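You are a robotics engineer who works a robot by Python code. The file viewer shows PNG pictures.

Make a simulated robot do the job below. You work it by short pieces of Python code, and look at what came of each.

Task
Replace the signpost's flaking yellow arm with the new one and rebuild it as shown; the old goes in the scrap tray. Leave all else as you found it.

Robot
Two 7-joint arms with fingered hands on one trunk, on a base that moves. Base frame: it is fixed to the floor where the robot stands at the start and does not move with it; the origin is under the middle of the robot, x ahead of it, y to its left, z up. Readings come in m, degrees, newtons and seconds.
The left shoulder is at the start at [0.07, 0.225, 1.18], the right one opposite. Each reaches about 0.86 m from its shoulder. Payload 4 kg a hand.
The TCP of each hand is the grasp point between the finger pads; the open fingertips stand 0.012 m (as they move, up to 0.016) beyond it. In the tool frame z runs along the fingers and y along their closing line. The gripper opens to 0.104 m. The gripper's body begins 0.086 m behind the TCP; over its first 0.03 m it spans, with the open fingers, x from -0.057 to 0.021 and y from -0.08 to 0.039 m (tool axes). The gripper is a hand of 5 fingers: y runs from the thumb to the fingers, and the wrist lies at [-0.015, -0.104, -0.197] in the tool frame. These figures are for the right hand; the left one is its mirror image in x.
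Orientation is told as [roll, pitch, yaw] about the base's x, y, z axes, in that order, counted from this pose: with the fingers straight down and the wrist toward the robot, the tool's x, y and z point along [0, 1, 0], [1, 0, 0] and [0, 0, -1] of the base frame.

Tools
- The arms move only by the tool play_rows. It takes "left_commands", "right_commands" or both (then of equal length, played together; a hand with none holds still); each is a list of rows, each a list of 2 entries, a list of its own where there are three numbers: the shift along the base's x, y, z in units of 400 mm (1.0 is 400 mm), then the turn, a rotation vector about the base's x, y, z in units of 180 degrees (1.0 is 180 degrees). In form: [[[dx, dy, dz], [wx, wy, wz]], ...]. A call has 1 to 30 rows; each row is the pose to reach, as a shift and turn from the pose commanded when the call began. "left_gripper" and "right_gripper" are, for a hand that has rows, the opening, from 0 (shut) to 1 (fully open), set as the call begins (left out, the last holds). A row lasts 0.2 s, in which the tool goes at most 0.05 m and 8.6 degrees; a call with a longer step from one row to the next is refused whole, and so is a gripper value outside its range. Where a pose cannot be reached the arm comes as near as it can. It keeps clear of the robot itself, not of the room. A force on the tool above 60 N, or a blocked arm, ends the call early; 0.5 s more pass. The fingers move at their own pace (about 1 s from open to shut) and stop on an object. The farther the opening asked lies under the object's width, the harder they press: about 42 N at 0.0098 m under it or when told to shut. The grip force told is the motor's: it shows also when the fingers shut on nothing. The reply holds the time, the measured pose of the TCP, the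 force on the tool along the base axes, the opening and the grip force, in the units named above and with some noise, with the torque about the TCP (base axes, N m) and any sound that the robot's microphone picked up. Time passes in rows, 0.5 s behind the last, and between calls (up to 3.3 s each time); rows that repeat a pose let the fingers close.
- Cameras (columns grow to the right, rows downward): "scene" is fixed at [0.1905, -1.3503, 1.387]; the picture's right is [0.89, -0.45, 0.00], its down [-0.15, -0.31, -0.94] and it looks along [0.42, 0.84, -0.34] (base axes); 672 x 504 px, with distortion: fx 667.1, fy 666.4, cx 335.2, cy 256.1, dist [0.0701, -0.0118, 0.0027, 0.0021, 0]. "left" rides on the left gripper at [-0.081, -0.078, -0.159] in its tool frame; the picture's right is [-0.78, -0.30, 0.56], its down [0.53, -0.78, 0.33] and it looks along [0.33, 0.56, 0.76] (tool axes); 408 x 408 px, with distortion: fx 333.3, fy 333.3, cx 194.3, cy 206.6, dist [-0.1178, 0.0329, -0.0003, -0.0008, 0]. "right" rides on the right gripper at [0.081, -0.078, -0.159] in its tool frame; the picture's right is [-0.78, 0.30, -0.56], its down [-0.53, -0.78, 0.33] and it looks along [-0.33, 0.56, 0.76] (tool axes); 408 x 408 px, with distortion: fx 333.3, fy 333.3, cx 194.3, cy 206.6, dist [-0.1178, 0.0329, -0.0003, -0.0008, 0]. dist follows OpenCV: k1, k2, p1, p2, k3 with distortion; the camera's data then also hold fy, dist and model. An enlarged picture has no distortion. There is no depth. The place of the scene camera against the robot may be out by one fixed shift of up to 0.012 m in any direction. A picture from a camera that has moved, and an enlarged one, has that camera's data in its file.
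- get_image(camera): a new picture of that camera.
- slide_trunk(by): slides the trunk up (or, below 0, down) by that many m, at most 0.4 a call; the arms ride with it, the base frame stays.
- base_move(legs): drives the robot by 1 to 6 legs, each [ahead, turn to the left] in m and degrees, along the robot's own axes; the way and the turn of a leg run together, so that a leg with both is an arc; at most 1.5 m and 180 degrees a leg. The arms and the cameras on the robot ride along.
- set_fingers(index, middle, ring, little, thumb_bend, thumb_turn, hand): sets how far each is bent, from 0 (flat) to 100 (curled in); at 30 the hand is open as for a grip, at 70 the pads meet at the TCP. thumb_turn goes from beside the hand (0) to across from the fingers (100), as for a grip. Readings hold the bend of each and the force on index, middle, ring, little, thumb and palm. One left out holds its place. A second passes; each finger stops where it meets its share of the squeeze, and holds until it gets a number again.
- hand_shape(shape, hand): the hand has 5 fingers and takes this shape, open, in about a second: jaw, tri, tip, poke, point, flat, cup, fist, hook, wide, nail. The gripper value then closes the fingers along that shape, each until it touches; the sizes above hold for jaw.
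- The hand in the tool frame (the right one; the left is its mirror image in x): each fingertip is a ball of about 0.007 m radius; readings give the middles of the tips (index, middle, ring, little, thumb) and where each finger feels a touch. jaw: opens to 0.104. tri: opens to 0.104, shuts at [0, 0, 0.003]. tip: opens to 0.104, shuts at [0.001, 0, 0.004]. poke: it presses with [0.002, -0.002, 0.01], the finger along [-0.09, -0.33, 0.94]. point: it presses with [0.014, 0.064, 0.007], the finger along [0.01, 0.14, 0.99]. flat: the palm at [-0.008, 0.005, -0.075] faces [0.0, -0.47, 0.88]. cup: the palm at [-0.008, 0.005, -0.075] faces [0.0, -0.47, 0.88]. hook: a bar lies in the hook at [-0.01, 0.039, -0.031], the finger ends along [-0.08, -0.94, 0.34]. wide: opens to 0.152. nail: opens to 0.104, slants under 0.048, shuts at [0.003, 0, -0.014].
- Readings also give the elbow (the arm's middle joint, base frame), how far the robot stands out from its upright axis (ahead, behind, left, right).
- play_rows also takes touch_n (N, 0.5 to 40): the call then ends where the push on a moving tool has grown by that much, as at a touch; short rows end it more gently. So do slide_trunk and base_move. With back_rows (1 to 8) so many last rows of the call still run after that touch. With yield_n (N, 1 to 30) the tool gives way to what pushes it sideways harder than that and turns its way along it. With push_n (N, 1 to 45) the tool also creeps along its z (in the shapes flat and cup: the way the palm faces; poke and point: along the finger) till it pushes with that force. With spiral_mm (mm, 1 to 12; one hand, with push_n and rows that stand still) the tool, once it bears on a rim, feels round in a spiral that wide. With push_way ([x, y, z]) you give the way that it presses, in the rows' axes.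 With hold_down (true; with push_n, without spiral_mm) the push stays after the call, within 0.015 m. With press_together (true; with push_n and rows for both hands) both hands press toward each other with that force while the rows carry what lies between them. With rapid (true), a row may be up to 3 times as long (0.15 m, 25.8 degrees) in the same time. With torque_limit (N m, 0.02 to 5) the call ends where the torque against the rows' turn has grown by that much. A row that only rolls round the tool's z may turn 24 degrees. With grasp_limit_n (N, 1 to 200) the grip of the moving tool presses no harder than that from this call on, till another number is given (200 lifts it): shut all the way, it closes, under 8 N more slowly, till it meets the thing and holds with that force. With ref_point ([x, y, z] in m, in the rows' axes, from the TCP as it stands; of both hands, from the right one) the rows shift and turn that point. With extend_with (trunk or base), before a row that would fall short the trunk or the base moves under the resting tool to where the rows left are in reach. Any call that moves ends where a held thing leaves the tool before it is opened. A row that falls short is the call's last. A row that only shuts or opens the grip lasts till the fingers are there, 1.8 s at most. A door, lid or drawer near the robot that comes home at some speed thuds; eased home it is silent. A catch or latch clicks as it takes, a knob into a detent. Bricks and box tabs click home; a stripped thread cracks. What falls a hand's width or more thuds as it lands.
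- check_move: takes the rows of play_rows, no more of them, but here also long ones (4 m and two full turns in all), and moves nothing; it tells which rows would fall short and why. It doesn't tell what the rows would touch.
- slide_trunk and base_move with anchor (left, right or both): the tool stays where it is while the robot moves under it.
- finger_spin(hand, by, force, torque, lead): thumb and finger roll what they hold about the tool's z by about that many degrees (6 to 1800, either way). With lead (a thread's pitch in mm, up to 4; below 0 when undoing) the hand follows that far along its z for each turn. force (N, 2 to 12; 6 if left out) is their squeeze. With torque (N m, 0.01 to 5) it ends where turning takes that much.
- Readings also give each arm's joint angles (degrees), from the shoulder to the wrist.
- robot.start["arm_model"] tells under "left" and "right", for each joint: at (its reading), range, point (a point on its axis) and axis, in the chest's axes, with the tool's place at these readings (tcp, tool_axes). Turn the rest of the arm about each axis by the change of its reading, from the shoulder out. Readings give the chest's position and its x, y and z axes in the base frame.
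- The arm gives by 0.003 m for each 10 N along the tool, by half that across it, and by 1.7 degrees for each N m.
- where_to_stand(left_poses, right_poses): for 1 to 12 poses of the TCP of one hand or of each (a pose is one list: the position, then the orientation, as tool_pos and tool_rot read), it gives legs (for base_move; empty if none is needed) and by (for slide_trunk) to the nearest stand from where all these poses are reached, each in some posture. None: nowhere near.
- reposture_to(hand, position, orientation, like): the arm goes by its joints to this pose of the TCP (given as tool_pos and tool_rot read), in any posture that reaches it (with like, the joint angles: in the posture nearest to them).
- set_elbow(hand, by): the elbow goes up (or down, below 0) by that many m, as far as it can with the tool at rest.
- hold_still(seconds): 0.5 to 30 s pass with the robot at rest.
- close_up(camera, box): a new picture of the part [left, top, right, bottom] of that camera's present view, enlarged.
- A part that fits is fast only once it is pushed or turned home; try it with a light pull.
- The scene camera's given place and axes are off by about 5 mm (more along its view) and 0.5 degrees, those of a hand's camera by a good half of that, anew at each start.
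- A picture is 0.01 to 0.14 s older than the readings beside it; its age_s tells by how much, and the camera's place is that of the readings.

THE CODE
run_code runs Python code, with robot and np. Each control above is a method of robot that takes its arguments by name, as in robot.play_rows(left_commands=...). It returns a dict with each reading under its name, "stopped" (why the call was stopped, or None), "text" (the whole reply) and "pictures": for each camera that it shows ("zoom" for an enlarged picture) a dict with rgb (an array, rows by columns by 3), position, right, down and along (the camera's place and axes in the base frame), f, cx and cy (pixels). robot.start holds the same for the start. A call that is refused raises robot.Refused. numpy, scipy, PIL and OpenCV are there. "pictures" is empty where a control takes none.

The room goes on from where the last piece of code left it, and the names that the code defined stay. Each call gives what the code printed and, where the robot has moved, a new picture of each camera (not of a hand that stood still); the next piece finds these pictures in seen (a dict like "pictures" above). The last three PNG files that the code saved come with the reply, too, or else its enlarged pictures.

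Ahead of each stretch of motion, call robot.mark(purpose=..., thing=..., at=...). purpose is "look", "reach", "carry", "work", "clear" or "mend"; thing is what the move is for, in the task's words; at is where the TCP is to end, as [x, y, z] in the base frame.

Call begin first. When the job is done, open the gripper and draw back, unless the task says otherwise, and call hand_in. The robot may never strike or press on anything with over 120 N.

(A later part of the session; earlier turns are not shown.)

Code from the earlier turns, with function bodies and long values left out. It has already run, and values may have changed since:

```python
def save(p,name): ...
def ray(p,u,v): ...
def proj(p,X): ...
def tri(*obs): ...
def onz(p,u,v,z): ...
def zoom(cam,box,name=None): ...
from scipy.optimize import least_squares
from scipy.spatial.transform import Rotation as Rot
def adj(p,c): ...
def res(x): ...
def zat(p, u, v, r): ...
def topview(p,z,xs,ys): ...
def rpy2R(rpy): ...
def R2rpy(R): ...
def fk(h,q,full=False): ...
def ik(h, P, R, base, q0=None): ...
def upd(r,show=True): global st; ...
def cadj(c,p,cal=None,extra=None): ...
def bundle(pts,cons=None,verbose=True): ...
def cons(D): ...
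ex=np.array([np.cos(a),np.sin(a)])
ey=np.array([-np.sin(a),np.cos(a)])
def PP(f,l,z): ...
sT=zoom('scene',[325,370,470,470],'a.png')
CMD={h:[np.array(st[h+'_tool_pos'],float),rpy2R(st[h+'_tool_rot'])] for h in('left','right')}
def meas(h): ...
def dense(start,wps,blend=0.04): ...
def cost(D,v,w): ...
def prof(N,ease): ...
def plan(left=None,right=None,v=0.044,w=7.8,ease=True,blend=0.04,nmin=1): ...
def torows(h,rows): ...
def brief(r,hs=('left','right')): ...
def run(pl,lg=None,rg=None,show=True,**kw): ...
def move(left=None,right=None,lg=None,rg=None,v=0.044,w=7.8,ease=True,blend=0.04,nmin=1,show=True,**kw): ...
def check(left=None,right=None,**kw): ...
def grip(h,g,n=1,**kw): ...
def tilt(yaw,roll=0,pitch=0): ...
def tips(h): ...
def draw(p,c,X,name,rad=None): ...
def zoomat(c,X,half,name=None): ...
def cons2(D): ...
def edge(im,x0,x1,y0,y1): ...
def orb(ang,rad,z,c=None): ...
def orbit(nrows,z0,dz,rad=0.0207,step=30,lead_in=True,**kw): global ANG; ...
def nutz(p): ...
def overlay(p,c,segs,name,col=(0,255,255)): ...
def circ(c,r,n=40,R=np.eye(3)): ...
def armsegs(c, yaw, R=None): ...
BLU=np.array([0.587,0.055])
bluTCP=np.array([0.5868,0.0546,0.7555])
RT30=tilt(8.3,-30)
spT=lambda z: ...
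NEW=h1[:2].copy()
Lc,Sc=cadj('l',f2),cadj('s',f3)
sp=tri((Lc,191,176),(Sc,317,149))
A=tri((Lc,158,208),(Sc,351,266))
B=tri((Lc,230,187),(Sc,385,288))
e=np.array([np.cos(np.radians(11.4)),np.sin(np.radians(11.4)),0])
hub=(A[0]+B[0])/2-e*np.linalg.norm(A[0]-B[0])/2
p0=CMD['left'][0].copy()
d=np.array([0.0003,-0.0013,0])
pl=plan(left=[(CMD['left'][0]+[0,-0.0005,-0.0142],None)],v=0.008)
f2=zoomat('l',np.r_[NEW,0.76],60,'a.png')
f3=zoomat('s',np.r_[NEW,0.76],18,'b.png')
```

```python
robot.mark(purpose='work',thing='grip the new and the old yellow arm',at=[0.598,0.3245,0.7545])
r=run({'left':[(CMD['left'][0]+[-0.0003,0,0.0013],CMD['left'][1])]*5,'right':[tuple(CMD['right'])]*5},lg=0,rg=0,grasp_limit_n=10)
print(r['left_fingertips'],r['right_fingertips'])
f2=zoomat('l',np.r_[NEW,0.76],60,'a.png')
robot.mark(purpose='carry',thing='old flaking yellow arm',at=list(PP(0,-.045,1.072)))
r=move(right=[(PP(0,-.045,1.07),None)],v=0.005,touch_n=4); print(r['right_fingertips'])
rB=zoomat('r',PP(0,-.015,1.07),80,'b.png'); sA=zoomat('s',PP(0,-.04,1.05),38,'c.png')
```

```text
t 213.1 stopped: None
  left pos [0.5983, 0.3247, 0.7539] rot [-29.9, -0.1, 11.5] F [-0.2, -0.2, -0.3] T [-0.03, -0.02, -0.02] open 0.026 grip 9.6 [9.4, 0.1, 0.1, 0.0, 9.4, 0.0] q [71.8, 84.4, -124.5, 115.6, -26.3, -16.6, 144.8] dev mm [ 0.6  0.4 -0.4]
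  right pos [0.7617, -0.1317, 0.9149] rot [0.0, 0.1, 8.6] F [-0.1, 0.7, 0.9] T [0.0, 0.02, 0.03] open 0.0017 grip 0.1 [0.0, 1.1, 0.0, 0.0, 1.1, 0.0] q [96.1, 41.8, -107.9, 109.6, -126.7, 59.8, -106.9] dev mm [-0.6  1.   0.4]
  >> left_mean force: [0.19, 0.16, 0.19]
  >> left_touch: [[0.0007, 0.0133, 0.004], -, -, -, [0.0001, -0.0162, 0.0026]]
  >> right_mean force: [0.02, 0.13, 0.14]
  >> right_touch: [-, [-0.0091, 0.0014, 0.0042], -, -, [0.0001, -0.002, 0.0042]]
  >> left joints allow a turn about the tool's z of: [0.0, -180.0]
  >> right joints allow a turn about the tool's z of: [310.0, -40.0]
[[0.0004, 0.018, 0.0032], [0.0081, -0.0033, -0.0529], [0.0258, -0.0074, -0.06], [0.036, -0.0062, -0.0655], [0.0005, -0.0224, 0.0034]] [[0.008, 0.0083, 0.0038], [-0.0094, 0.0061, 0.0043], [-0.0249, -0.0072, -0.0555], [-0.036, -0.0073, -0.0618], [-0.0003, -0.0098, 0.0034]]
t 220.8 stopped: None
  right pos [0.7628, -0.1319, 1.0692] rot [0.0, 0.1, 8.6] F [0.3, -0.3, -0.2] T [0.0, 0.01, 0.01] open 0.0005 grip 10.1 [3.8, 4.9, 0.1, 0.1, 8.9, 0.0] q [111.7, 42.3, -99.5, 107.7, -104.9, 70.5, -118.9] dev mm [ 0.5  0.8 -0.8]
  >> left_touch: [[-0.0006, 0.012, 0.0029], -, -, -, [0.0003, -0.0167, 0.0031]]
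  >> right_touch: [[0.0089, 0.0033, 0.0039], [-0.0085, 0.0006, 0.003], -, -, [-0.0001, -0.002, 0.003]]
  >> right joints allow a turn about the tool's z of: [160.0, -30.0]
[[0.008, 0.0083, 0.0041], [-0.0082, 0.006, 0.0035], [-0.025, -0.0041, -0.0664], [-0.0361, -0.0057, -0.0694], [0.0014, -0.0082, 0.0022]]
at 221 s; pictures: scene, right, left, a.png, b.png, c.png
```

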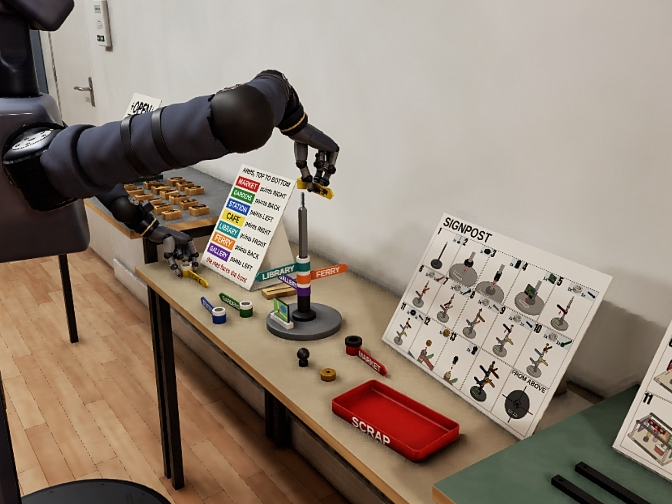

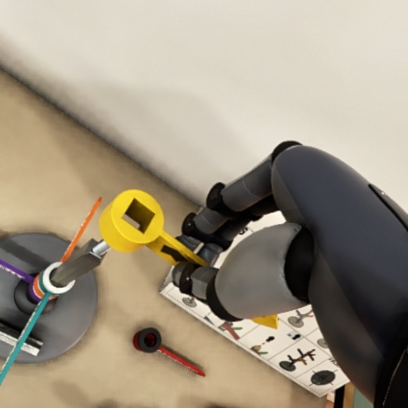

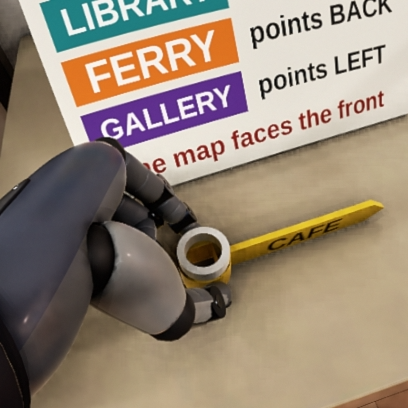

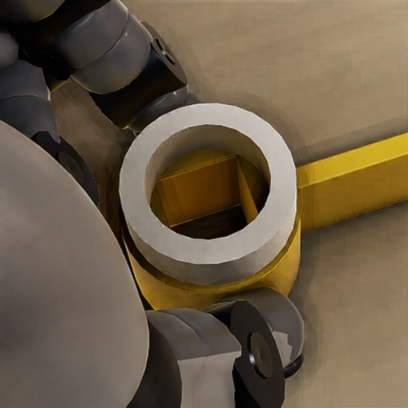

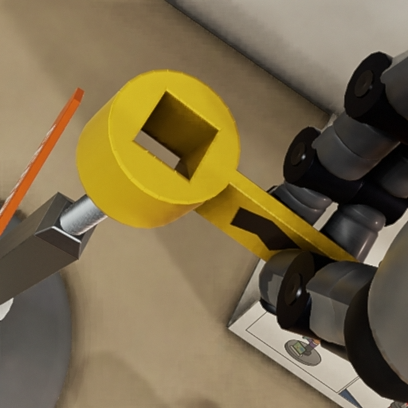

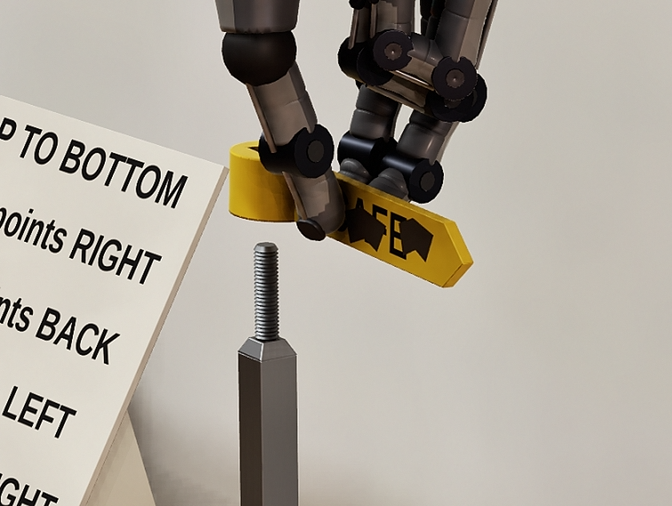

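```python
oldHand=rB
ST=cadj('s',sT); rim=np.array([onz(ST,u,v,0.768) for u,v in[(30,163),(222,66),(626,272),(424,398)]]); print(rim, rim.mean(0))
TR=np.array([0.718,-0.512])
wr=[([0.73,-0.40,1.05],None),(np.r_[TR,0.92],[0,0,5]),(np.r_[TR,0.775],None)]
wl=[(CMD['left'][0]+[0,0,0.03],None)]
check(left=wl,right=wr+[(np.r_[TR,0.755],None)],blend=0.08)
```

```text
[[ 0.6453 -0.4414  0.768 ]
 [ 0.7447 -0.4123  0.768 ]
 [ 0.7996 -0.6003  0.768 ]
 [ 0.6961 -0.6289  0.768 ]] [ 0.7214 -0.5207  0.768 ]
rows 16 right hand would fall short: row 11, 12, 13, 14 (row 11: joint 3, 7 at its end (1 is at the shoulder); short by 0.022 m and 0.0 degrees; another posture of the arm reaches the last pose; with extend_with the robot looks for a place from which the rows are in reach)
left fingertips at the last pose, as now bent (base frame): [[0.616, 0.326, 0.78], [0.588, 0.36, 0.831], [0.583, 0.377, 0.828], [0.58, 0.389, 0.826], [0.577, 0.319, 0.781]]
right fingertips at the last pose, as now bent (base frame): [[0.725, -0.503, 0.75], [0.724, -0.519, 0.751], [0.716, -0.537, 0.82], [0.715, -0.548, 0.824], [0.709, -0.511, 0.751]]
at 221 s; pictures: scene
```

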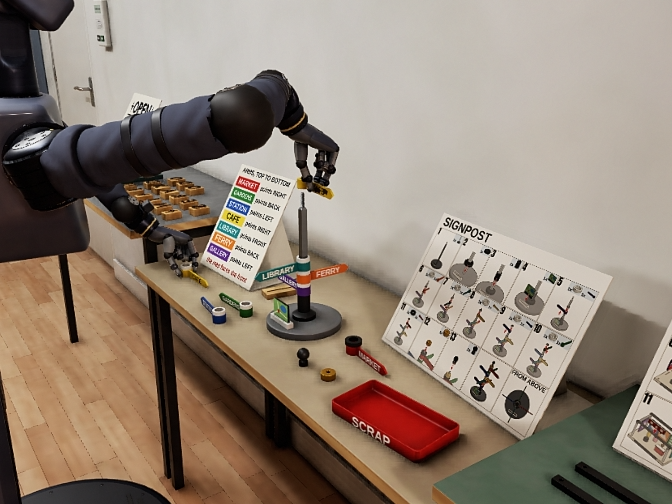

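```python
for o in([0,0,-3],[0,0,-8],[-6,0,0],[-8,0,-3],[0,5,0],[0,0,-14]):
    for T in ([0.718,-0.512],[0.714,-0.50]):
        print(o,T,end=' ')
        pl=plan(right=[([0.73,-0.40,1.05],o),(np.r_[T,0.92],o),(np.r_[T,0.755],None)],blend=0.08)
        print(robot.check_move(right_commands=torows('right',pl['right']))['text'].split('\n')[0][:170])
```

```text
[0, 0, -3] [0.718, -0.512] every row is in reach
[0, 0, -3] [0.714, -0.5] every row is in reach
[0, 0, -8] [0.718, -0.512] every row is in reach
[0, 0, -8] [0.714, -0.5] every row is in reach
[-6, 0, 0] [0.718, -0.512] every row is in reach
[-6, 0, 0] [0.714, -0.5] every row is in reach
[-8, 0, -3] [0.718, -0.512] every row is in reach
[-8, 0, -3] [0.714, -0.5] every row is in reach
[0, 5, 0] [0.718, -0.512] every row is in reach
[0, 5, 0] [0.714, -0.5] every row is in reach
[0, 0, -14] [0.718, -0.512] every row is in reach
[0, 0, -14] [0.714, -0.5] every row is in reach
at 221 s; pictures: scene
```

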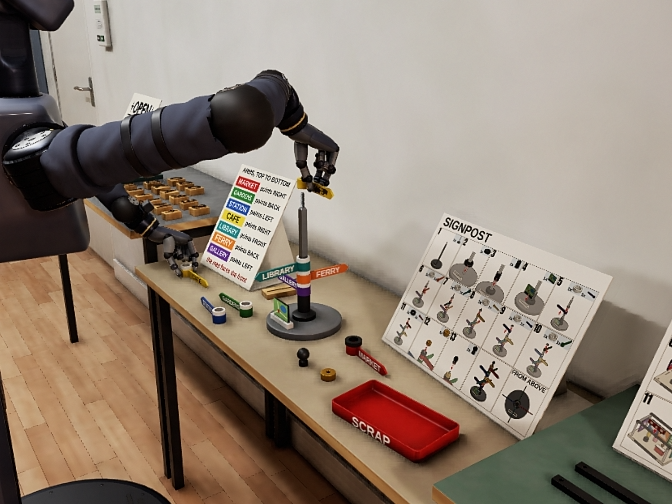

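```python
TR=np.array([0.7195,-0.513]); o=[-2,0,-2]
wr=[([0.73,-0.40,1.05],o),(np.r_[TR,0.92],o),(np.r_[TR,0.775],None)]
check(left=wl,right=wr,blend=0.08)
robot.mark(purpose='carry',thing='old flaking yellow arm, to the scrap tray',at=[0.7195,-0.513,0.757])
r=move(left=wl,right=wr,blend=0.08)
f3=zoomat('s',np.r_[NEW+[0.01,-0.04],0.78],26,'a.png'); sT2=zoomat('s',np.r_[TR,0.77],55,'b.png')
r=move(right=[(np.r_[TR,0.750],None)],v=0.003,ease=False,touch_n=1.5)
sT2=zoomat('s',np.r_[TR,0.77],55,'c.png')
```

```text
rows 16 every row is in reach
left fingertips at the last pose, as now bent (base frame): [[0.616, 0.326, 0.78], [0.588, 0.36, 0.831], [0.583, 0.377, 0.828], [0.58, 0.389, 0.826], [0.577, 0.319, 0.781]]
right fingertips at the last pose, as now bent (base frame): [[0.727, -0.505, 0.769], [0.725, -0.521, 0.771], [0.715, -0.535, 0.841], [0.712, -0.546, 0.845], [0.711, -0.511, 0.771]]
t 224.5 stopped: None
  left pos [0.5983, 0.3242, 0.7846] rot [-29.9, -0.1, 11.5] F [-0.3, 0.3, 0.2] T [-0.02, 0.02, 0.01] open 0.0229 grip 10.2 [8.9, 0.0, 0.0, 0.0, 8.9, 0.0] q [77.9, 88.6, -125.9, 119.8, -8.3, -15.4, 126.3] dev mm [ 0.6 -0.1  0.3]
  right pos [0.7196, -0.5108, 0.7734] rot [-2.2, 0.5, -1.7] F [0.2, 0.2, -0.8] T [0.02, 0.0, 0.01] open 0.0005 grip 10.0 [3.8, 5.5, 0.0, 0.1, 9.3, 0.0] q [82.3, 76.3, -117.4, 86.1, -114.4, 21.2, -148.2] dev mm [ 0.1  2.2 -1.6]
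  >> left_touch: [[0.0001, 0.0136, 0.0036], -, -, -, [0.0009, -0.0152, 0.0032]]
  >> right_touch: [[0.0105, 0.0035, 0.004], [-0.008, 0.0014, 0.0026], -, -, [-0.0003, -0.0016, 0.0032]]
  >> left joints allow a turn about the tool's z of: [0.0, -140.0]
  >> right joints allow a turn about the tool's z of: [0.0, 0.0]
t 226.5 stopped: stopped in row 8 (right hand): the force on the tool changed by as much as was asked; the commanded pose now lies on the row's line, as far along as the tool got
  right pos [0.72, -0.512, 0.7572] rot [-2.1, 0.3, -1.9] F [0.4, 1.0, 0.2] T [0.02, 0.0, 0.0] open 0.0006 grip 9.5 [4.1, 5.5, 0.1, 0.0, 9.5, 0.0] q [79.8, 74.8, -117.3, 84.4, -116.5, 18.9, -145.7] dev mm [0. 0. 0.]
  >> left_touch: [[0.0005, 0.0141, 0.0039], -, -, -, [-0.0013, -0.0155, 0.0032]]
  >> right_touch: [[0.0098, 0.0026, 0.0039], [-0.0078, 0.0017, 0.0034], -, -, [0.0005, -0.0018, 0.0024]]
  >> right joints allow a turn about the tool's z of: [0.0, 0.0]
  >> stopped in row 8 (right hand): the force on the tool changed by as much as was asked; the commanded pose now lies on the row's line, as far along as the tool got
at 227 s; pictures: scene, right, left, a.png, b.png, c.png
```

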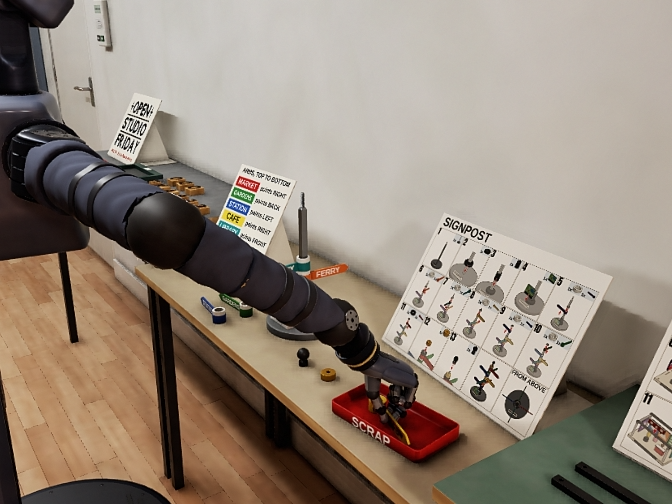

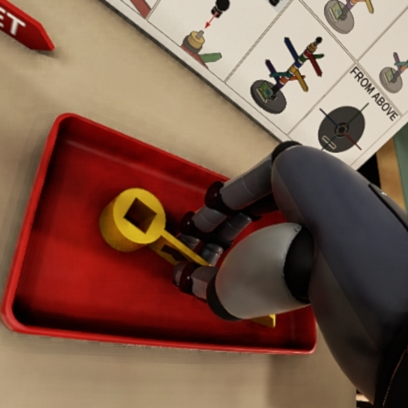

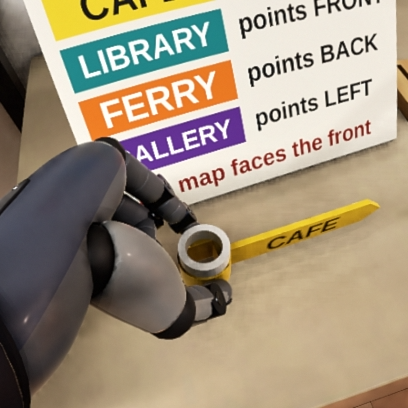

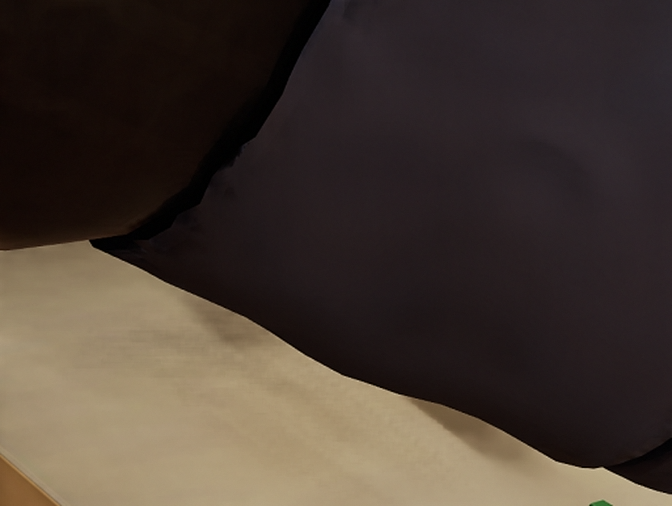

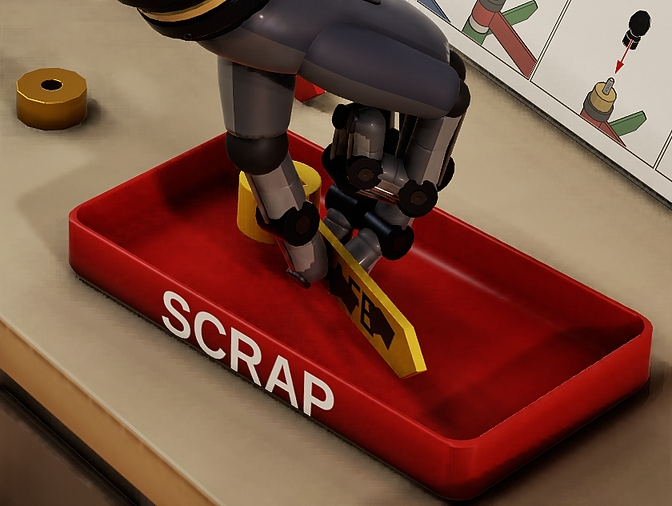

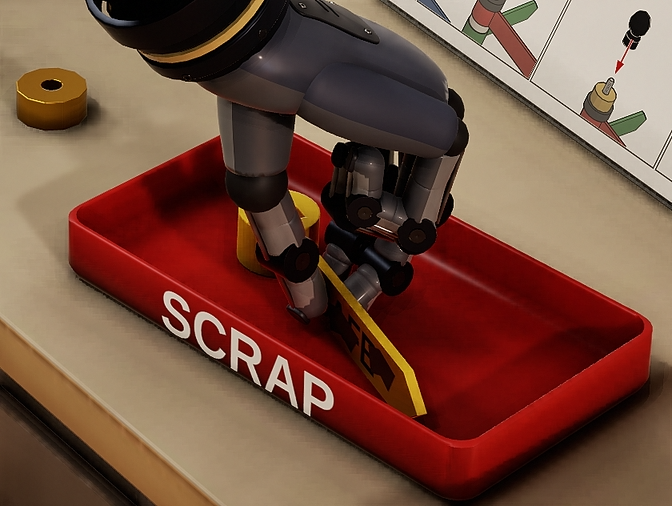

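```python
CMD['right']=[np.array([0.7198,-0.5118,0.7570]),rpy2R([-2.1,0.2,-1.9])]
robot.mark(purpose='clear',thing='old yellow arm in the scrap tray',at=[0.72,-0.512,0.805])
pl=plan(right=[([0.7198,-0.5118,0.805],None)],v=0.025); pl['right']=[tuple(CMD['right'])]*2+pl['right']
r=run(pl,rg=0.26,show=False)
wl=[(np.r_[NEW,0.95],None),([0.66,0.16,1.082],RT30),(PP(.001,.002,1.082),None),(PP(.001,.002,1.068),None)]
check(left=wl+[(PP(.001,.002,0.915),None)],blend=0.07)
robot.mark(purpose='carry',thing='new yellow CAFE arm with the spacer, onto the post',at=list(PP(.001,.002,0.915)))
r=move(left=wl,blend=0.07,v=0.04)
f2=zoomat('l',PP(0,0,1.065),55,'a.png'); f3=zoomat('s',PP(0,-.03,1.05),36,'b.png'); f2w=zoom('left',[170,150,408,330],'c.png')
```

```text
rows 21 every row is in reach
left fingertips at the last pose, as now bent (base frame): [[0.775, -0.085, 0.911], [0.749, -0.051, 0.962], [0.745, -0.033, 0.959], [0.742, -0.021, 0.957], [0.737, -0.091, 0.912]]
t 233.6 stopped: None
  left pos [0.7574, -0.0849, 1.0692] rot [-29.8, -0.2, 8.5] F [-0.1, -0.3, -0.9] T [-0.03, 0.02, -0.01] open 0.023 grip 10.1 [8.7, 0.0, 0.1, 0.0, 8.9, 0.0] q [93.0, 18.8, -82.8, 102.8, 54.1, -74.2, 106.4] dev mm [0.9 1.2 1.2]
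  >> left_touch: [[0.0001, 0.014, 0.0039], -, -, -, [0.0001, -0.0162, 0.0025]]
  >> left joints allow a turn about the tool's z of: [60.0, -100.0]
at 234 s; pictures: scene, right, left, a.png, b.png, c.png
```

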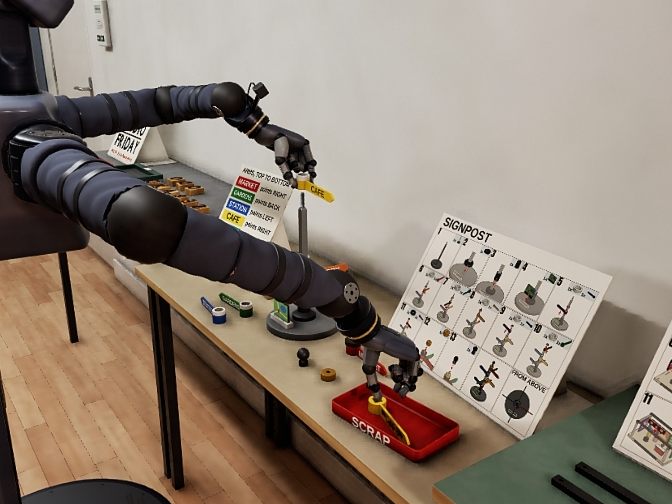

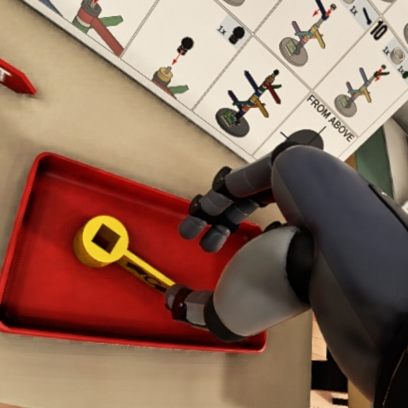

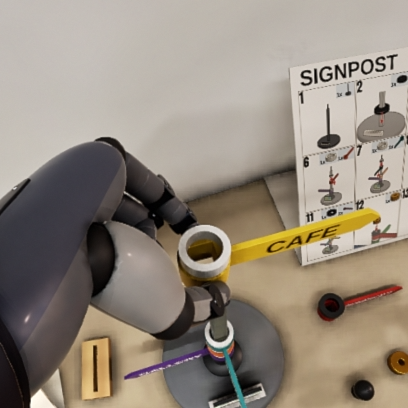

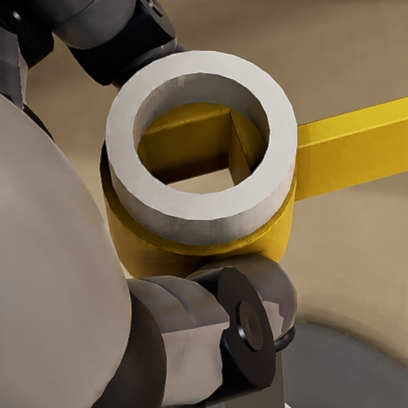

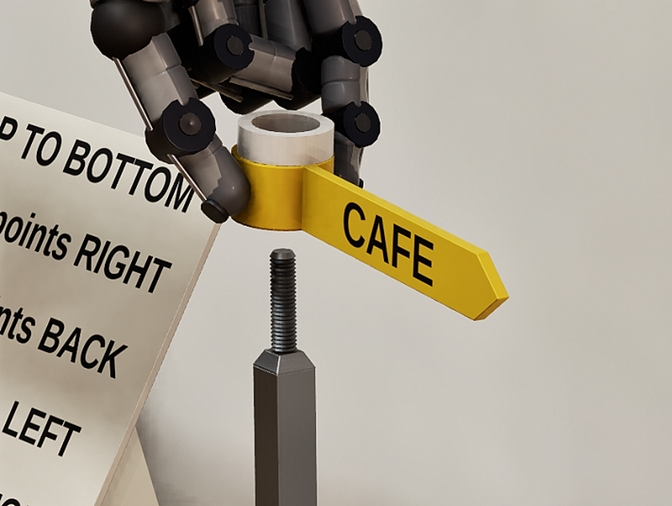

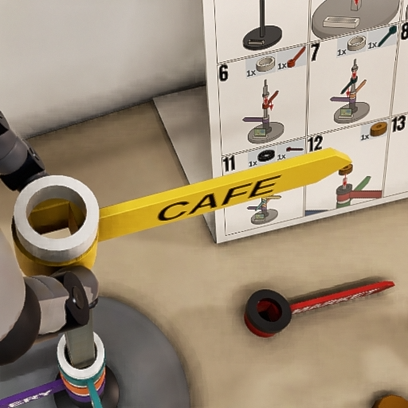

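```python
def fitarm(obs,c0,yaw0,prior_tilt=8):
    # obs: (cam,pic,model point,u,v); returns hub underside middle, R
    pre=[(ray(cadj(c,p),u,v),np.array(m,float),p['f']) for c,p,m,u,v in obs]
    Rz=Rot.from_euler('z',yaw0,degrees=True).as_matrix()
    def res(x):
        R=Rot.from_rotvec(x[3:]).as_matrix()@Rz; out=[]
        for (o,d),m,f in pre: out+=list(np.cross(x[:3]+R@m-o,d)/0.0005)
        return np.r_[out,x[3:]/np.radians(prior_tilt)]
    s=least_squares(res,np.r_[c0,0,0,0]); R=Rot.from_rotvec(s.x[3:]).as_matrix()@Rz
    e=Rot.from_matrix(R).as_euler('xyz',degrees=True)
    print('hub',s.x[:3],'roll,droop,yaw',e.round(1),'resid mm',(np.linalg.norm(s.fun[:-3].reshape(-1,3),axis=1)*.5).round(1))
    return s.x[:3],R
TIP=(0.122,0,0.010); SHT=(0.111,0,0.0195); SHB=(0.111,0,0.0005); RING=(0,0,0.029); HB=(0,0,0)
c,R=fitarm([('l',f2,RING,201,135),('s',f3,RING,285,122),('l',f2w,TIP,353,165),('s',f3,TIP,505,299),('l',f2w,SHT,333,151),('s',f3,SHT,484,251),('s',f3,SHB,480,319),('s',f3,HB,284,219)],PP(0,0,1.053),8.3-90)
print('stud (scene, z known)',zat(cadj('s',f3),283,252,0), proj(cadj('s',f3),PP(0,0,1.0455)))
sg=armsegs(c,0,R)+[circ(c+R@RING,.014,R=R),circ(PP(0,0,1.0455),.003)]
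overlay(f2,'l',sg,'a.png'); overlay(f3,'s',sg,'b.png'); overlay(f2w,'l',sg,'c.png')
```

```text
hub [ 0.7559 -0.0869  1.0552] roll,droop,yaw [ -2.3   3.8 -83.9] resid mm [0.9 0.8 1.1 0.5 1.7 0.9 0.3 0.8]
stud (scene, z known) 1.0447 [[284.2837 249.6739]]
at 234 s; pictures: a.png, b.png, c.png
```

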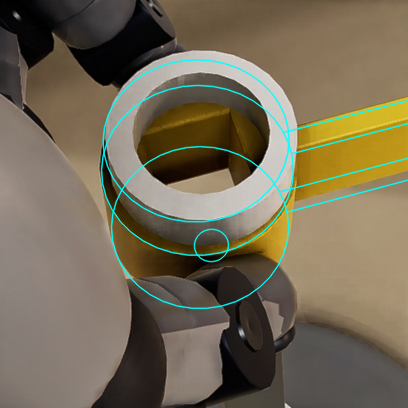

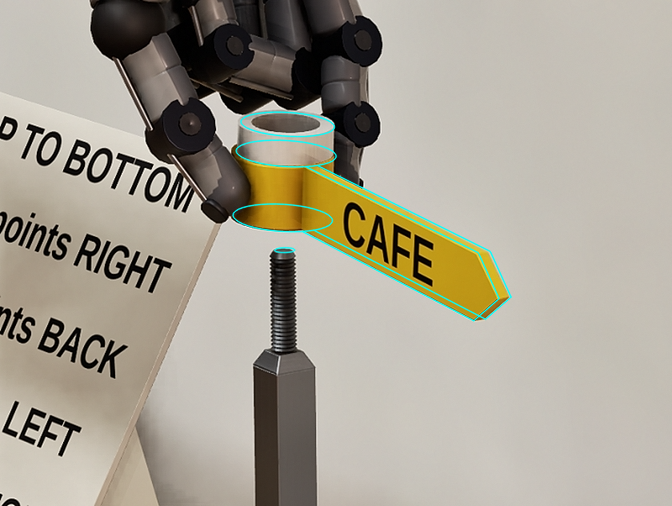

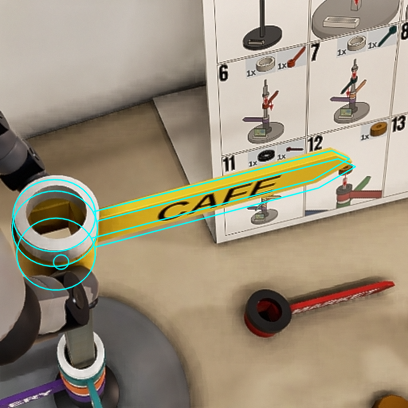

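```python
def retarget(h,c,R,cs,yaw,gain_roll=0.5):
    e=Rot.from_matrix(R).as_euler('xyz',degrees=True)
    Rs=Rot.from_euler('xyz',[e[0]*(1-gain_roll),0.3,yaw],degrees=True).as_matrix(); dR=Rs@R.T
    return (np.array(cs)+dR@(CMD[h][0]-c), dR@CMD[h][1])
cA=c-0.4*(meas('left')[0]-CMD['left'][0])*[1,1,0]
T1=retarget('left',cA,R,PP(0,0,1.051),-81.7); print(T1[0],R2rpy(T1[1]))
r=move(left=[T1,(T1[0]+[0,0,-0.032],None)],v=0.005,w=2,touch_n=2,blend=0.002)
f2=zoomat('l',PP(0,0,1.035),55,'a.png'); f3=zoomat('s',PP(0,-.03,1.02),36,'b.png'); f2w=zoom('left',[170,150,408,330],'c.png')
```

```text
[ 0.7563 -0.0862  1.0637] [-33.5382  -1.0117  10.486 ]
t 236.1 stopped: None
  left pos [0.7569, -0.0863, 1.0315] rot [-33.1, -1.1, 10.4] F [1.1, -0.2, 0.8] T [-0.01, 0.01, 0.01] open 0.023 grip 10.1 [8.7, 0.0, 0.0, 0.0, 8.8, 0.0] q [87.6, 20.0, -84.6, 105.7, 45.3, -71.8, 112.5] dev mm [ 0.6 -0.1 -0.2]
  >> left_touch: [[0.0001, 0.0145, 0.0033], -, -, -, [0.0004, -0.0157, 0.0027]]
  >> left joints allow a turn about the tool's z of: [290.0, -100.0]
at 236 s; pictures: scene, left, a.png, b.png, c.png
```

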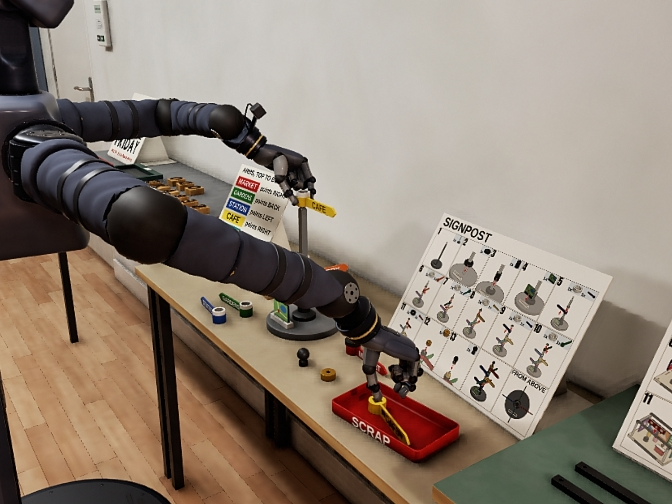

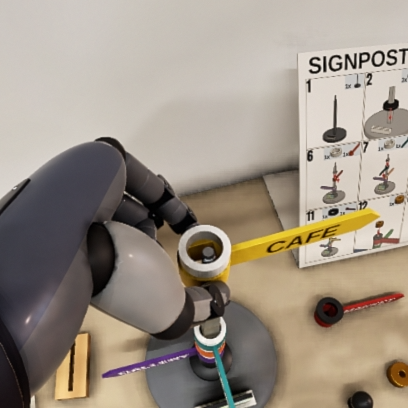

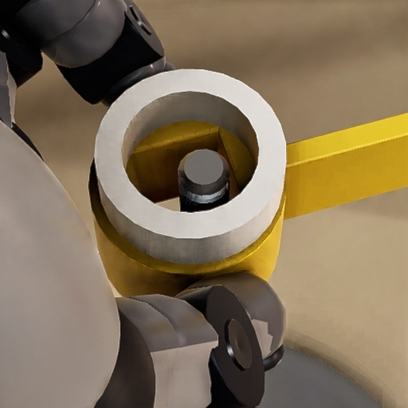

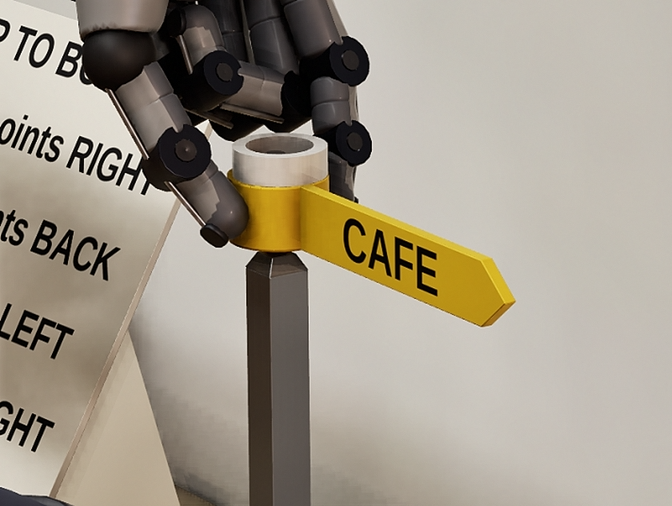

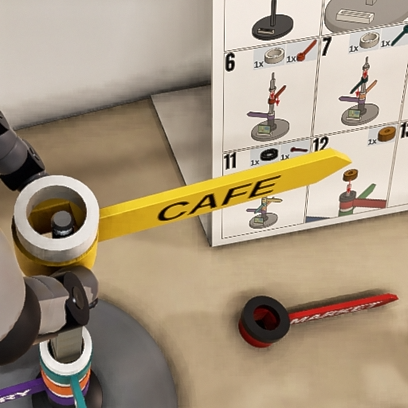

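```python
Lc,Sc=cadj('l',f2),cadj('s',f3)
zr=zat(Sc,280,146,0); print('ring z',zr,'hub bottom',zat(Sc,279,251,.015),'chamfer bottom',zat(Sc,271,277,.01))
stL=onz(Lc,204,167,1.0450); rg=onz(Lc,191,152,zr); co=onz(Lc,219,127,zr-0.009)
hc=co-0.00745*np.r_[ex-ey,0]
print('stud',stL,'ring-stud',(rg-stL)*1000,'hole-stud',(hc-stL)*1000)
print('scene: hub - post along picture right, mm',(279-277)/f3['f']*1420)
c,R=fitarm([('l',f2,RING,191,152),('s',f3,RING,280,146),('l',f2w,TIP,352,161),('s',f3,TIP,511,303),('l',f2w,SHT,333,149),('s',f3,SHT,488,257),('s',f3,SHB,486,325),('s',f3,HB,278,240)],PP(0,0,1.02),8.3-90)
sg=armsegs(c,0,R)+[circ(c+R@RING,.014,R=R),circ(PP(0,0,1.0455),.003)]
overlay(f3,'s',sg,'b.png')
```

```text
ring z 1.0472 hub bottom 1.0185 chamfer bottom 1.0091
stud [ 0.7563 -0.0886  1.045 ] ring-stud [1.6332 1.7163 2.2   ] hole-stud [ 2.0517  2.3881 -6.8   ]
scene: hub - post along picture right, mm 0.6080198676914513
hub [ 0.756  -0.0864  1.0176] roll,droop,yaw [ -4.2   0.4 -81.6] resid mm [0.7 0.4 0.4 0.9 1.7 1.1 0.6 0.4]
at 236 s; pictures: b.png
```

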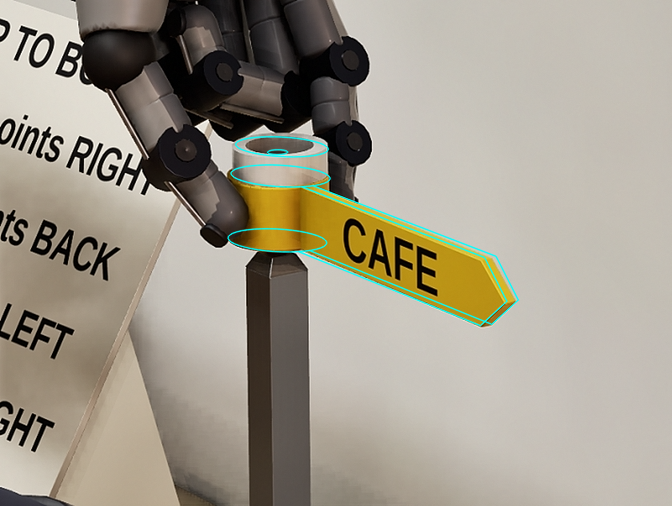

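```python
f4=zoomat('s',PP(0,-.008,1.025),16)
vl=[[PP(0,0,1.0)+d*np.array([0.8948,-0.4465,0]),PP(0,0,1.05)+d*np.array([0.8948,-0.4465,0])] for d in(-.0155,-.0095,.0095,.0155)]
overlay(f4,'s',vl,'a.png',(255,0,255))
f5=zoomat('s',PP(0,-.11,1.028),12); overlay(f5,'s',[[PP(-.003,-.111,1.01),PP(-.003,-.111,1.045)],[PP(0.006,-.111,1.01),PP(0.006,-.111,1.045)]],'b.png',(255,0,255))
```

```text
at 236 s; pictures: a.png, b.png
```

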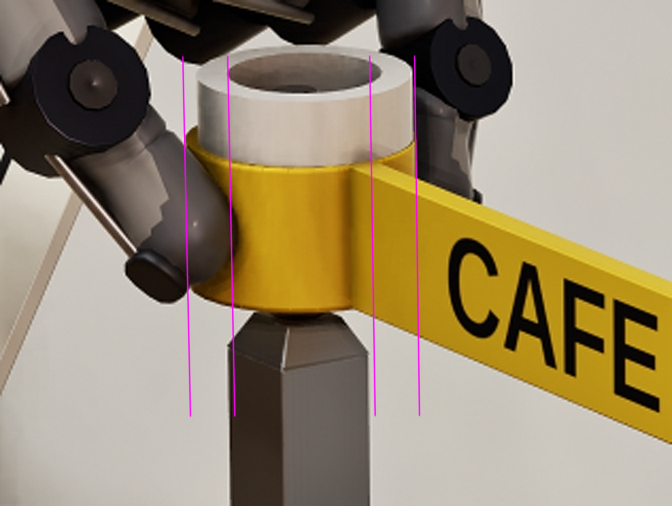

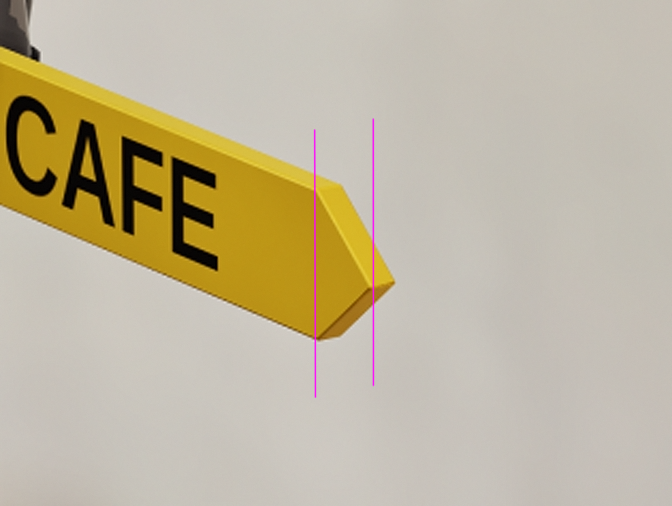

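```python
def slide(h,dxy,zend,n1=8,s1=0.0025,s2=0.005,touch=2.5,zslow=0.008,**kw):
    p,R=CMD[h][0].copy(),CMD[h][1]; p[:2]+=dxy; rows=[(p.copy(),R)]; i=0
    while p[2]>zend+1e-6:
        s=s1 if (i<n1 or p[2]-zend<zslow+1e-6) else s2
        p[2]=max(zend,p[2]-s); rows.append((p.copy(),R)); i+=1
    if len(rows)>30:
        # keep one call: stretch the middle rows (touch_n paces them anyway)
        return slide(h,dxy,zend,n1,s1,s2*1.2,touch,zslow,**kw)
    return run({h:rows},touch_n=touch,**kw)
r=slide('left',np.array([-0.0016,-0.0020]),0.9105)
f2=zoomat('l',meas('left')[0],70,'a.png'); f3=zoomat('s',meas('left')[0]+[0,-.03,0],40,'b.png')
```

```text
t 242.9 stopped: stopped in row 28 (left hand): the force on the tool changed by as much as was asked; the commanded pose now lies on the row's line, as far along as the tool got
  left pos [0.7556, -0.0882, 0.9148] rot [-33.1, -1.1, 10.4] F [0.2, -0.4, 0.0] T [0.01, -0.02, 0.02] open 0.0225 grip 9.7 [9.5, 0.0, 0.0, 0.1, 9.4, 0.0] q [76.6, 19.5, -92.8, 103.0, 30.0, -64.5, 118.4] dev mm [0. 0. 0.]
  >> left_touch: [[0.0002, 0.0144, 0.0037], -, -, -, [0.0, -0.0167, 0.0029]]
  >> left joints allow a turn about the tool's z of: [360.0, -110.0]
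  >> stopped in row 28 (left hand): the force on the tool changed by as much as was asked; the commanded pose now lies on the row's line, as far along as the tool got
at 243 s; pictures: scene, left, a.png, b.png
```

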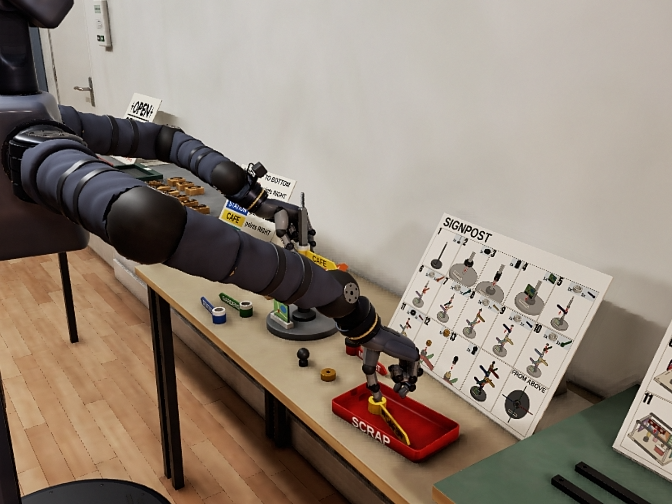

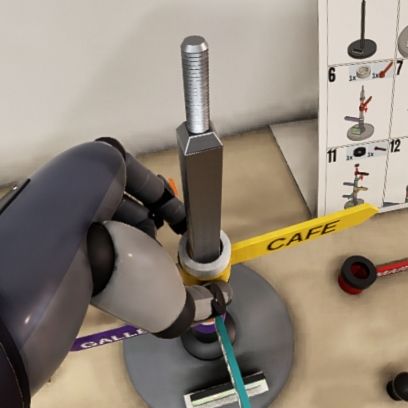

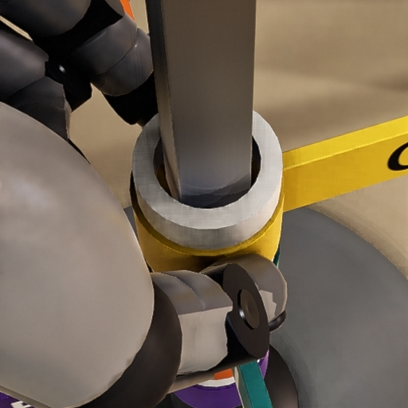

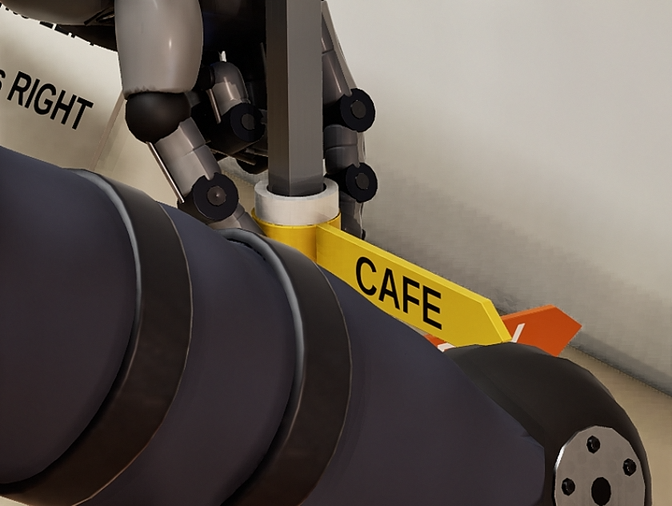

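```python
print('ring top',zat(cadj('s',f3),297,188,0))
CMD['left'][0]=np.array([0.7553,-0.0882,0.9146])
robot.mark(purpose='clear',thing='new yellow CAFE arm',at=[0.60,0.055,0.88])
pl=plan(left=[(PP(0,.06,0.945),None),([0.63,0.05,0.94],[-5,0,8.3]),([0.590,0.055,0.87],[0,0,8.3])],blend=0.04); pl['left']=[tuple(CMD['left'])]*2+pl['left']
r=run(pl,lg=0.38,show=False)
robot.mark(purpose='reach',thing='blue STATION arm',at=list(bluTCP))
r=upd(robot.hand_shape(shape='tri',hand='left'),False)
r=move(left=[(bluTCP+[0,0,0.03],None)],lg=0.24,v=0.025)
lB=zoom('left',[150,150,330,330],'a.png'); sB2=zoomat('s',np.r_[BLU+[.02,0],0.76],36,'b.png')
```

```text
ring top 0.9291
t 249.1 stopped: None
  left pos [0.5869, 0.0547, 0.784] rot [0.1, 0.0, 8.5] F [-0.4, -0.5, -0.6] T [0.0, -0.04, -0.02] open 0.028 grip 0.9 [0.0, 0.0, 0.0, 0.0, 0.0, 0.0] q [73.2, 23.2, -114.8, 124.8, 26.2, -93.7, 121.4] dev mm [ 0.1  0.1 -1.5]
  >> left joints allow a turn about the tool's z of: [90.0, -60.0]
at 249 s; pictures: scene, left, a.png, b.png
```

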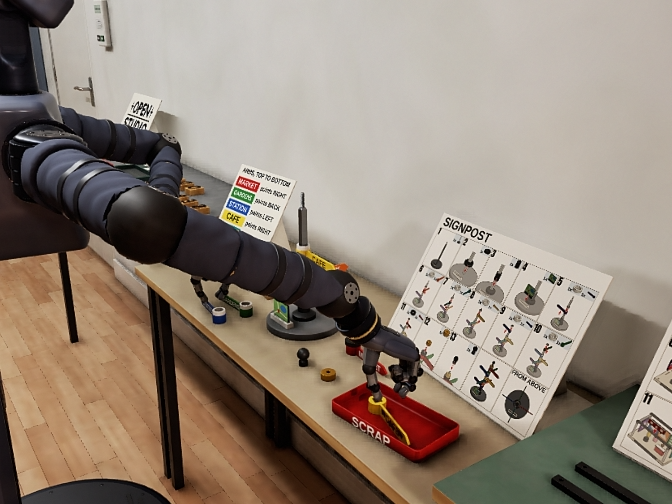

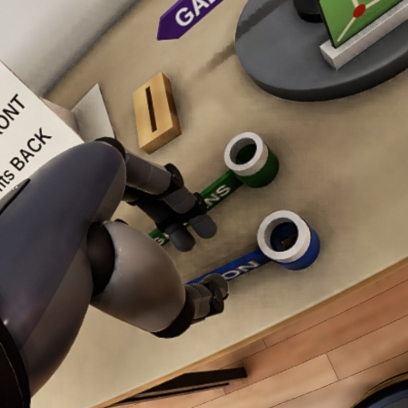

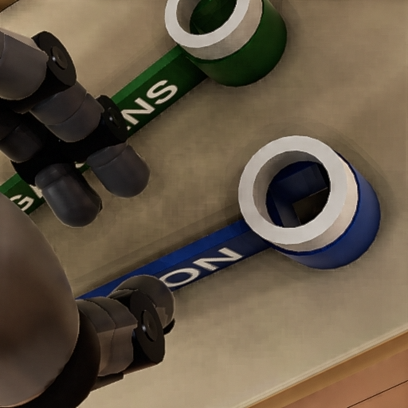

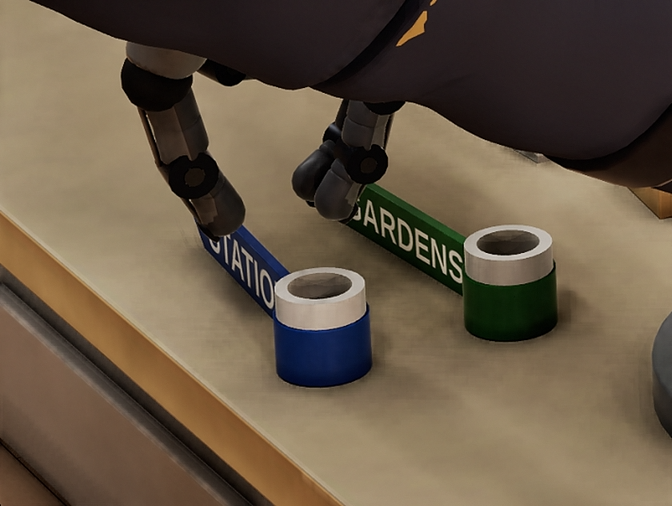

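```python
Lc=cadj('l',lB); a1=onz(Lc,238,227,0.7595); a2=onz(Lc,84,297,0.7595); print(a1,a2,np.degrees(np.arctan2(*(a2-a1)[[1,0]])),onz(Lc,293,189,0.769))
r=move(left=[(bluTCP+[0,0,0.0003],None)],v=0.012,show=False)
r=grip('left',0,grasp_limit_n=10); print(r['left_fingertips'])
if r['left_finger_force']<7: r=grip('left',None,n=2)
lB=zoom('left',[150,150,330,330],'a.png'); lT=zoom('left',[90,260,200,370],'c.png'); sB2=zoomat('s',np.r_[BLU+[.02,0],0.76],36,'b.png')
```

```text
[0.5871 0.0282 0.7595] [0.5849 0.0819 0.7595] 92.38339652621177 [0.5874 0.0078 0.769 ]
t 251.7 stopped: None
  left pos [0.5871, 0.0546, 0.7545] rot [0.1, 0.0, 8.5] F [-0.3, -0.3, 0.8] T [-0.03, 0.01, 0.0] open 0.0001 grip 10.2 [4.7, 3.0, 0.1, 0.0, 7.7, 0.0] q [70.5, 22.3, -117.4, 120.8, 22.7, -90.9, 122.4] dev mm [ 0.3  0.  -1.3]
  >> left_mean force: [-0.03, 0.15, 0.43]
  >> left_touch: [[-0.0087, -0.0007, 0.0042], [0.0091, 0.0024, 0.0042], -, -, [-0.001, -0.0034, 0.0041]]
  >> right_mean force: [0.09, -0.14, -0.14]
  >> left joints allow a turn about the tool's z of: [90.0, -60.0]
[[-0.0087, 0.0041, 0.0053], [0.0095, 0.008, 0.0042], [0.0245, -0.0077, -0.0566], [0.0368, -0.0082, -0.0635], [-0.0001, -0.0076, 0.0038]]
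at 252 s; pictures: scene, left, a.png, c.png, b.png
```

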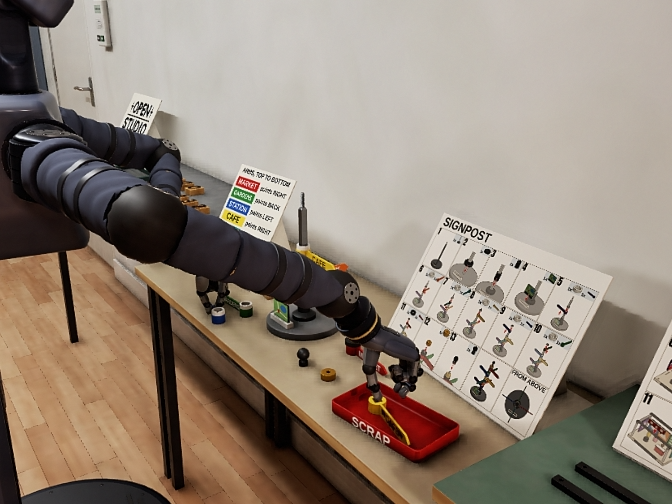

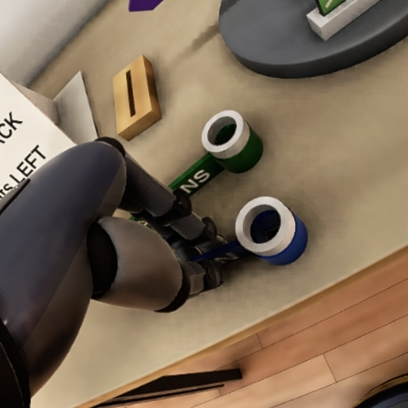

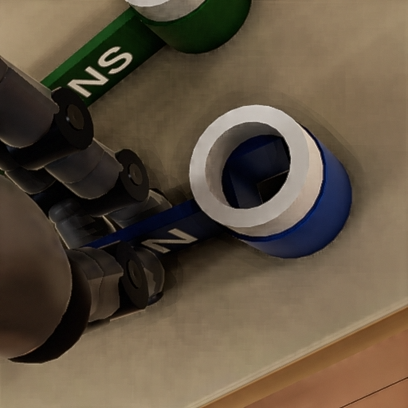

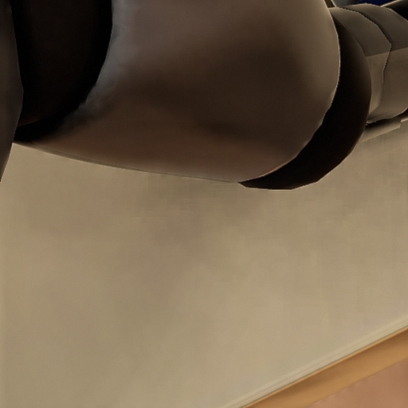

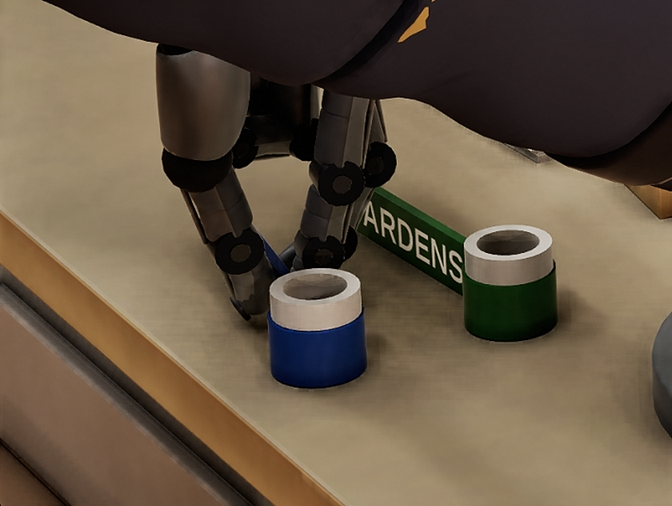

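```python
Lc=cadj('l',lB); rg=onz(Lc,249,157,0.769); a1=onz(Lc,192,203,0.7595); a2=onz(Lc,88,246,0.7595); yw=np.degrees(np.arctan2(*(a2-a1)[[1,0]])); print(rg,a1,a2,yw)
pm=meas('left')[0]
c=rg-[0,0,0.029]+(CMD['left'][0]-pm)*[1,1,0]; c[2]=0.7405
T1=retarget('left',c,Rot.from_euler('z',yw,degrees=True).as_matrix(),PP(0,0,1.056),98.3); print(T1[0],R2rpy(T1[1]))
wl=[(np.r_[bluTCP[:2],0.95],None),(T1[0]+[-0.07,0.05,0.014],T1[1]),(T1[0]+[0,0,0.014],None),T1]
check(left=wl,blend=0.06)
robot.mark(purpose='carry',thing='blue STATION arm with its spacer, onto the post',at=list(T1[0]-[0,0,0.127]))
r=move(left=wl,blend=0.06,v=0.04)
f2=zoomat('l',PP(0,0.012,1.07),70,'a.png'); f3=zoomat('s',PP(0,.03,1.06),28,'b.png')
```

```text
[0.5881 0.0065 0.769 ] [0.5875 0.0266 0.7595] [0.5881 0.0584 0.7595] 89.07915018557642
[ 0.7471 -0.0408  1.071 ] [-0.2961  0.0481 17.5207]
rows 13 every row is in reach
left fingertips at the last pose, as now bent (base frame): [[0.755, -0.048, 1.064], [0.752, -0.031, 1.065], [0.733, -0.019, 1.126], [0.729, -0.009, 1.132], [0.74, -0.043, 1.065]]
t 255.0 stopped: None
  left pos [0.7446, -0.0409, 1.071] rot [-0.2, -0.2, 17.4] F [0.0, -0.5, -0.3] T [-0.01, 0.01, 0.01] open 0.0001 grip 10.4 [5.7, 4.2, 0.1, 0.0, 10.0, 0.1] q [108.1, 7.4, -94.1, 91.1, 71.1, -94.4, 99.3] dev mm [-2.5 -0.1 -0. ]
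  >> left_touch: [[-0.0077, 0.0005, 0.0036], [0.0099, 0.0027, 0.0028], -, -, [0.0009, -0.0021, 0.0034]]
  >> left joints allow a turn about the tool's z of: [170.0, -70.0]
at 255 s; pictures: scene, left, a.png, b.png
```

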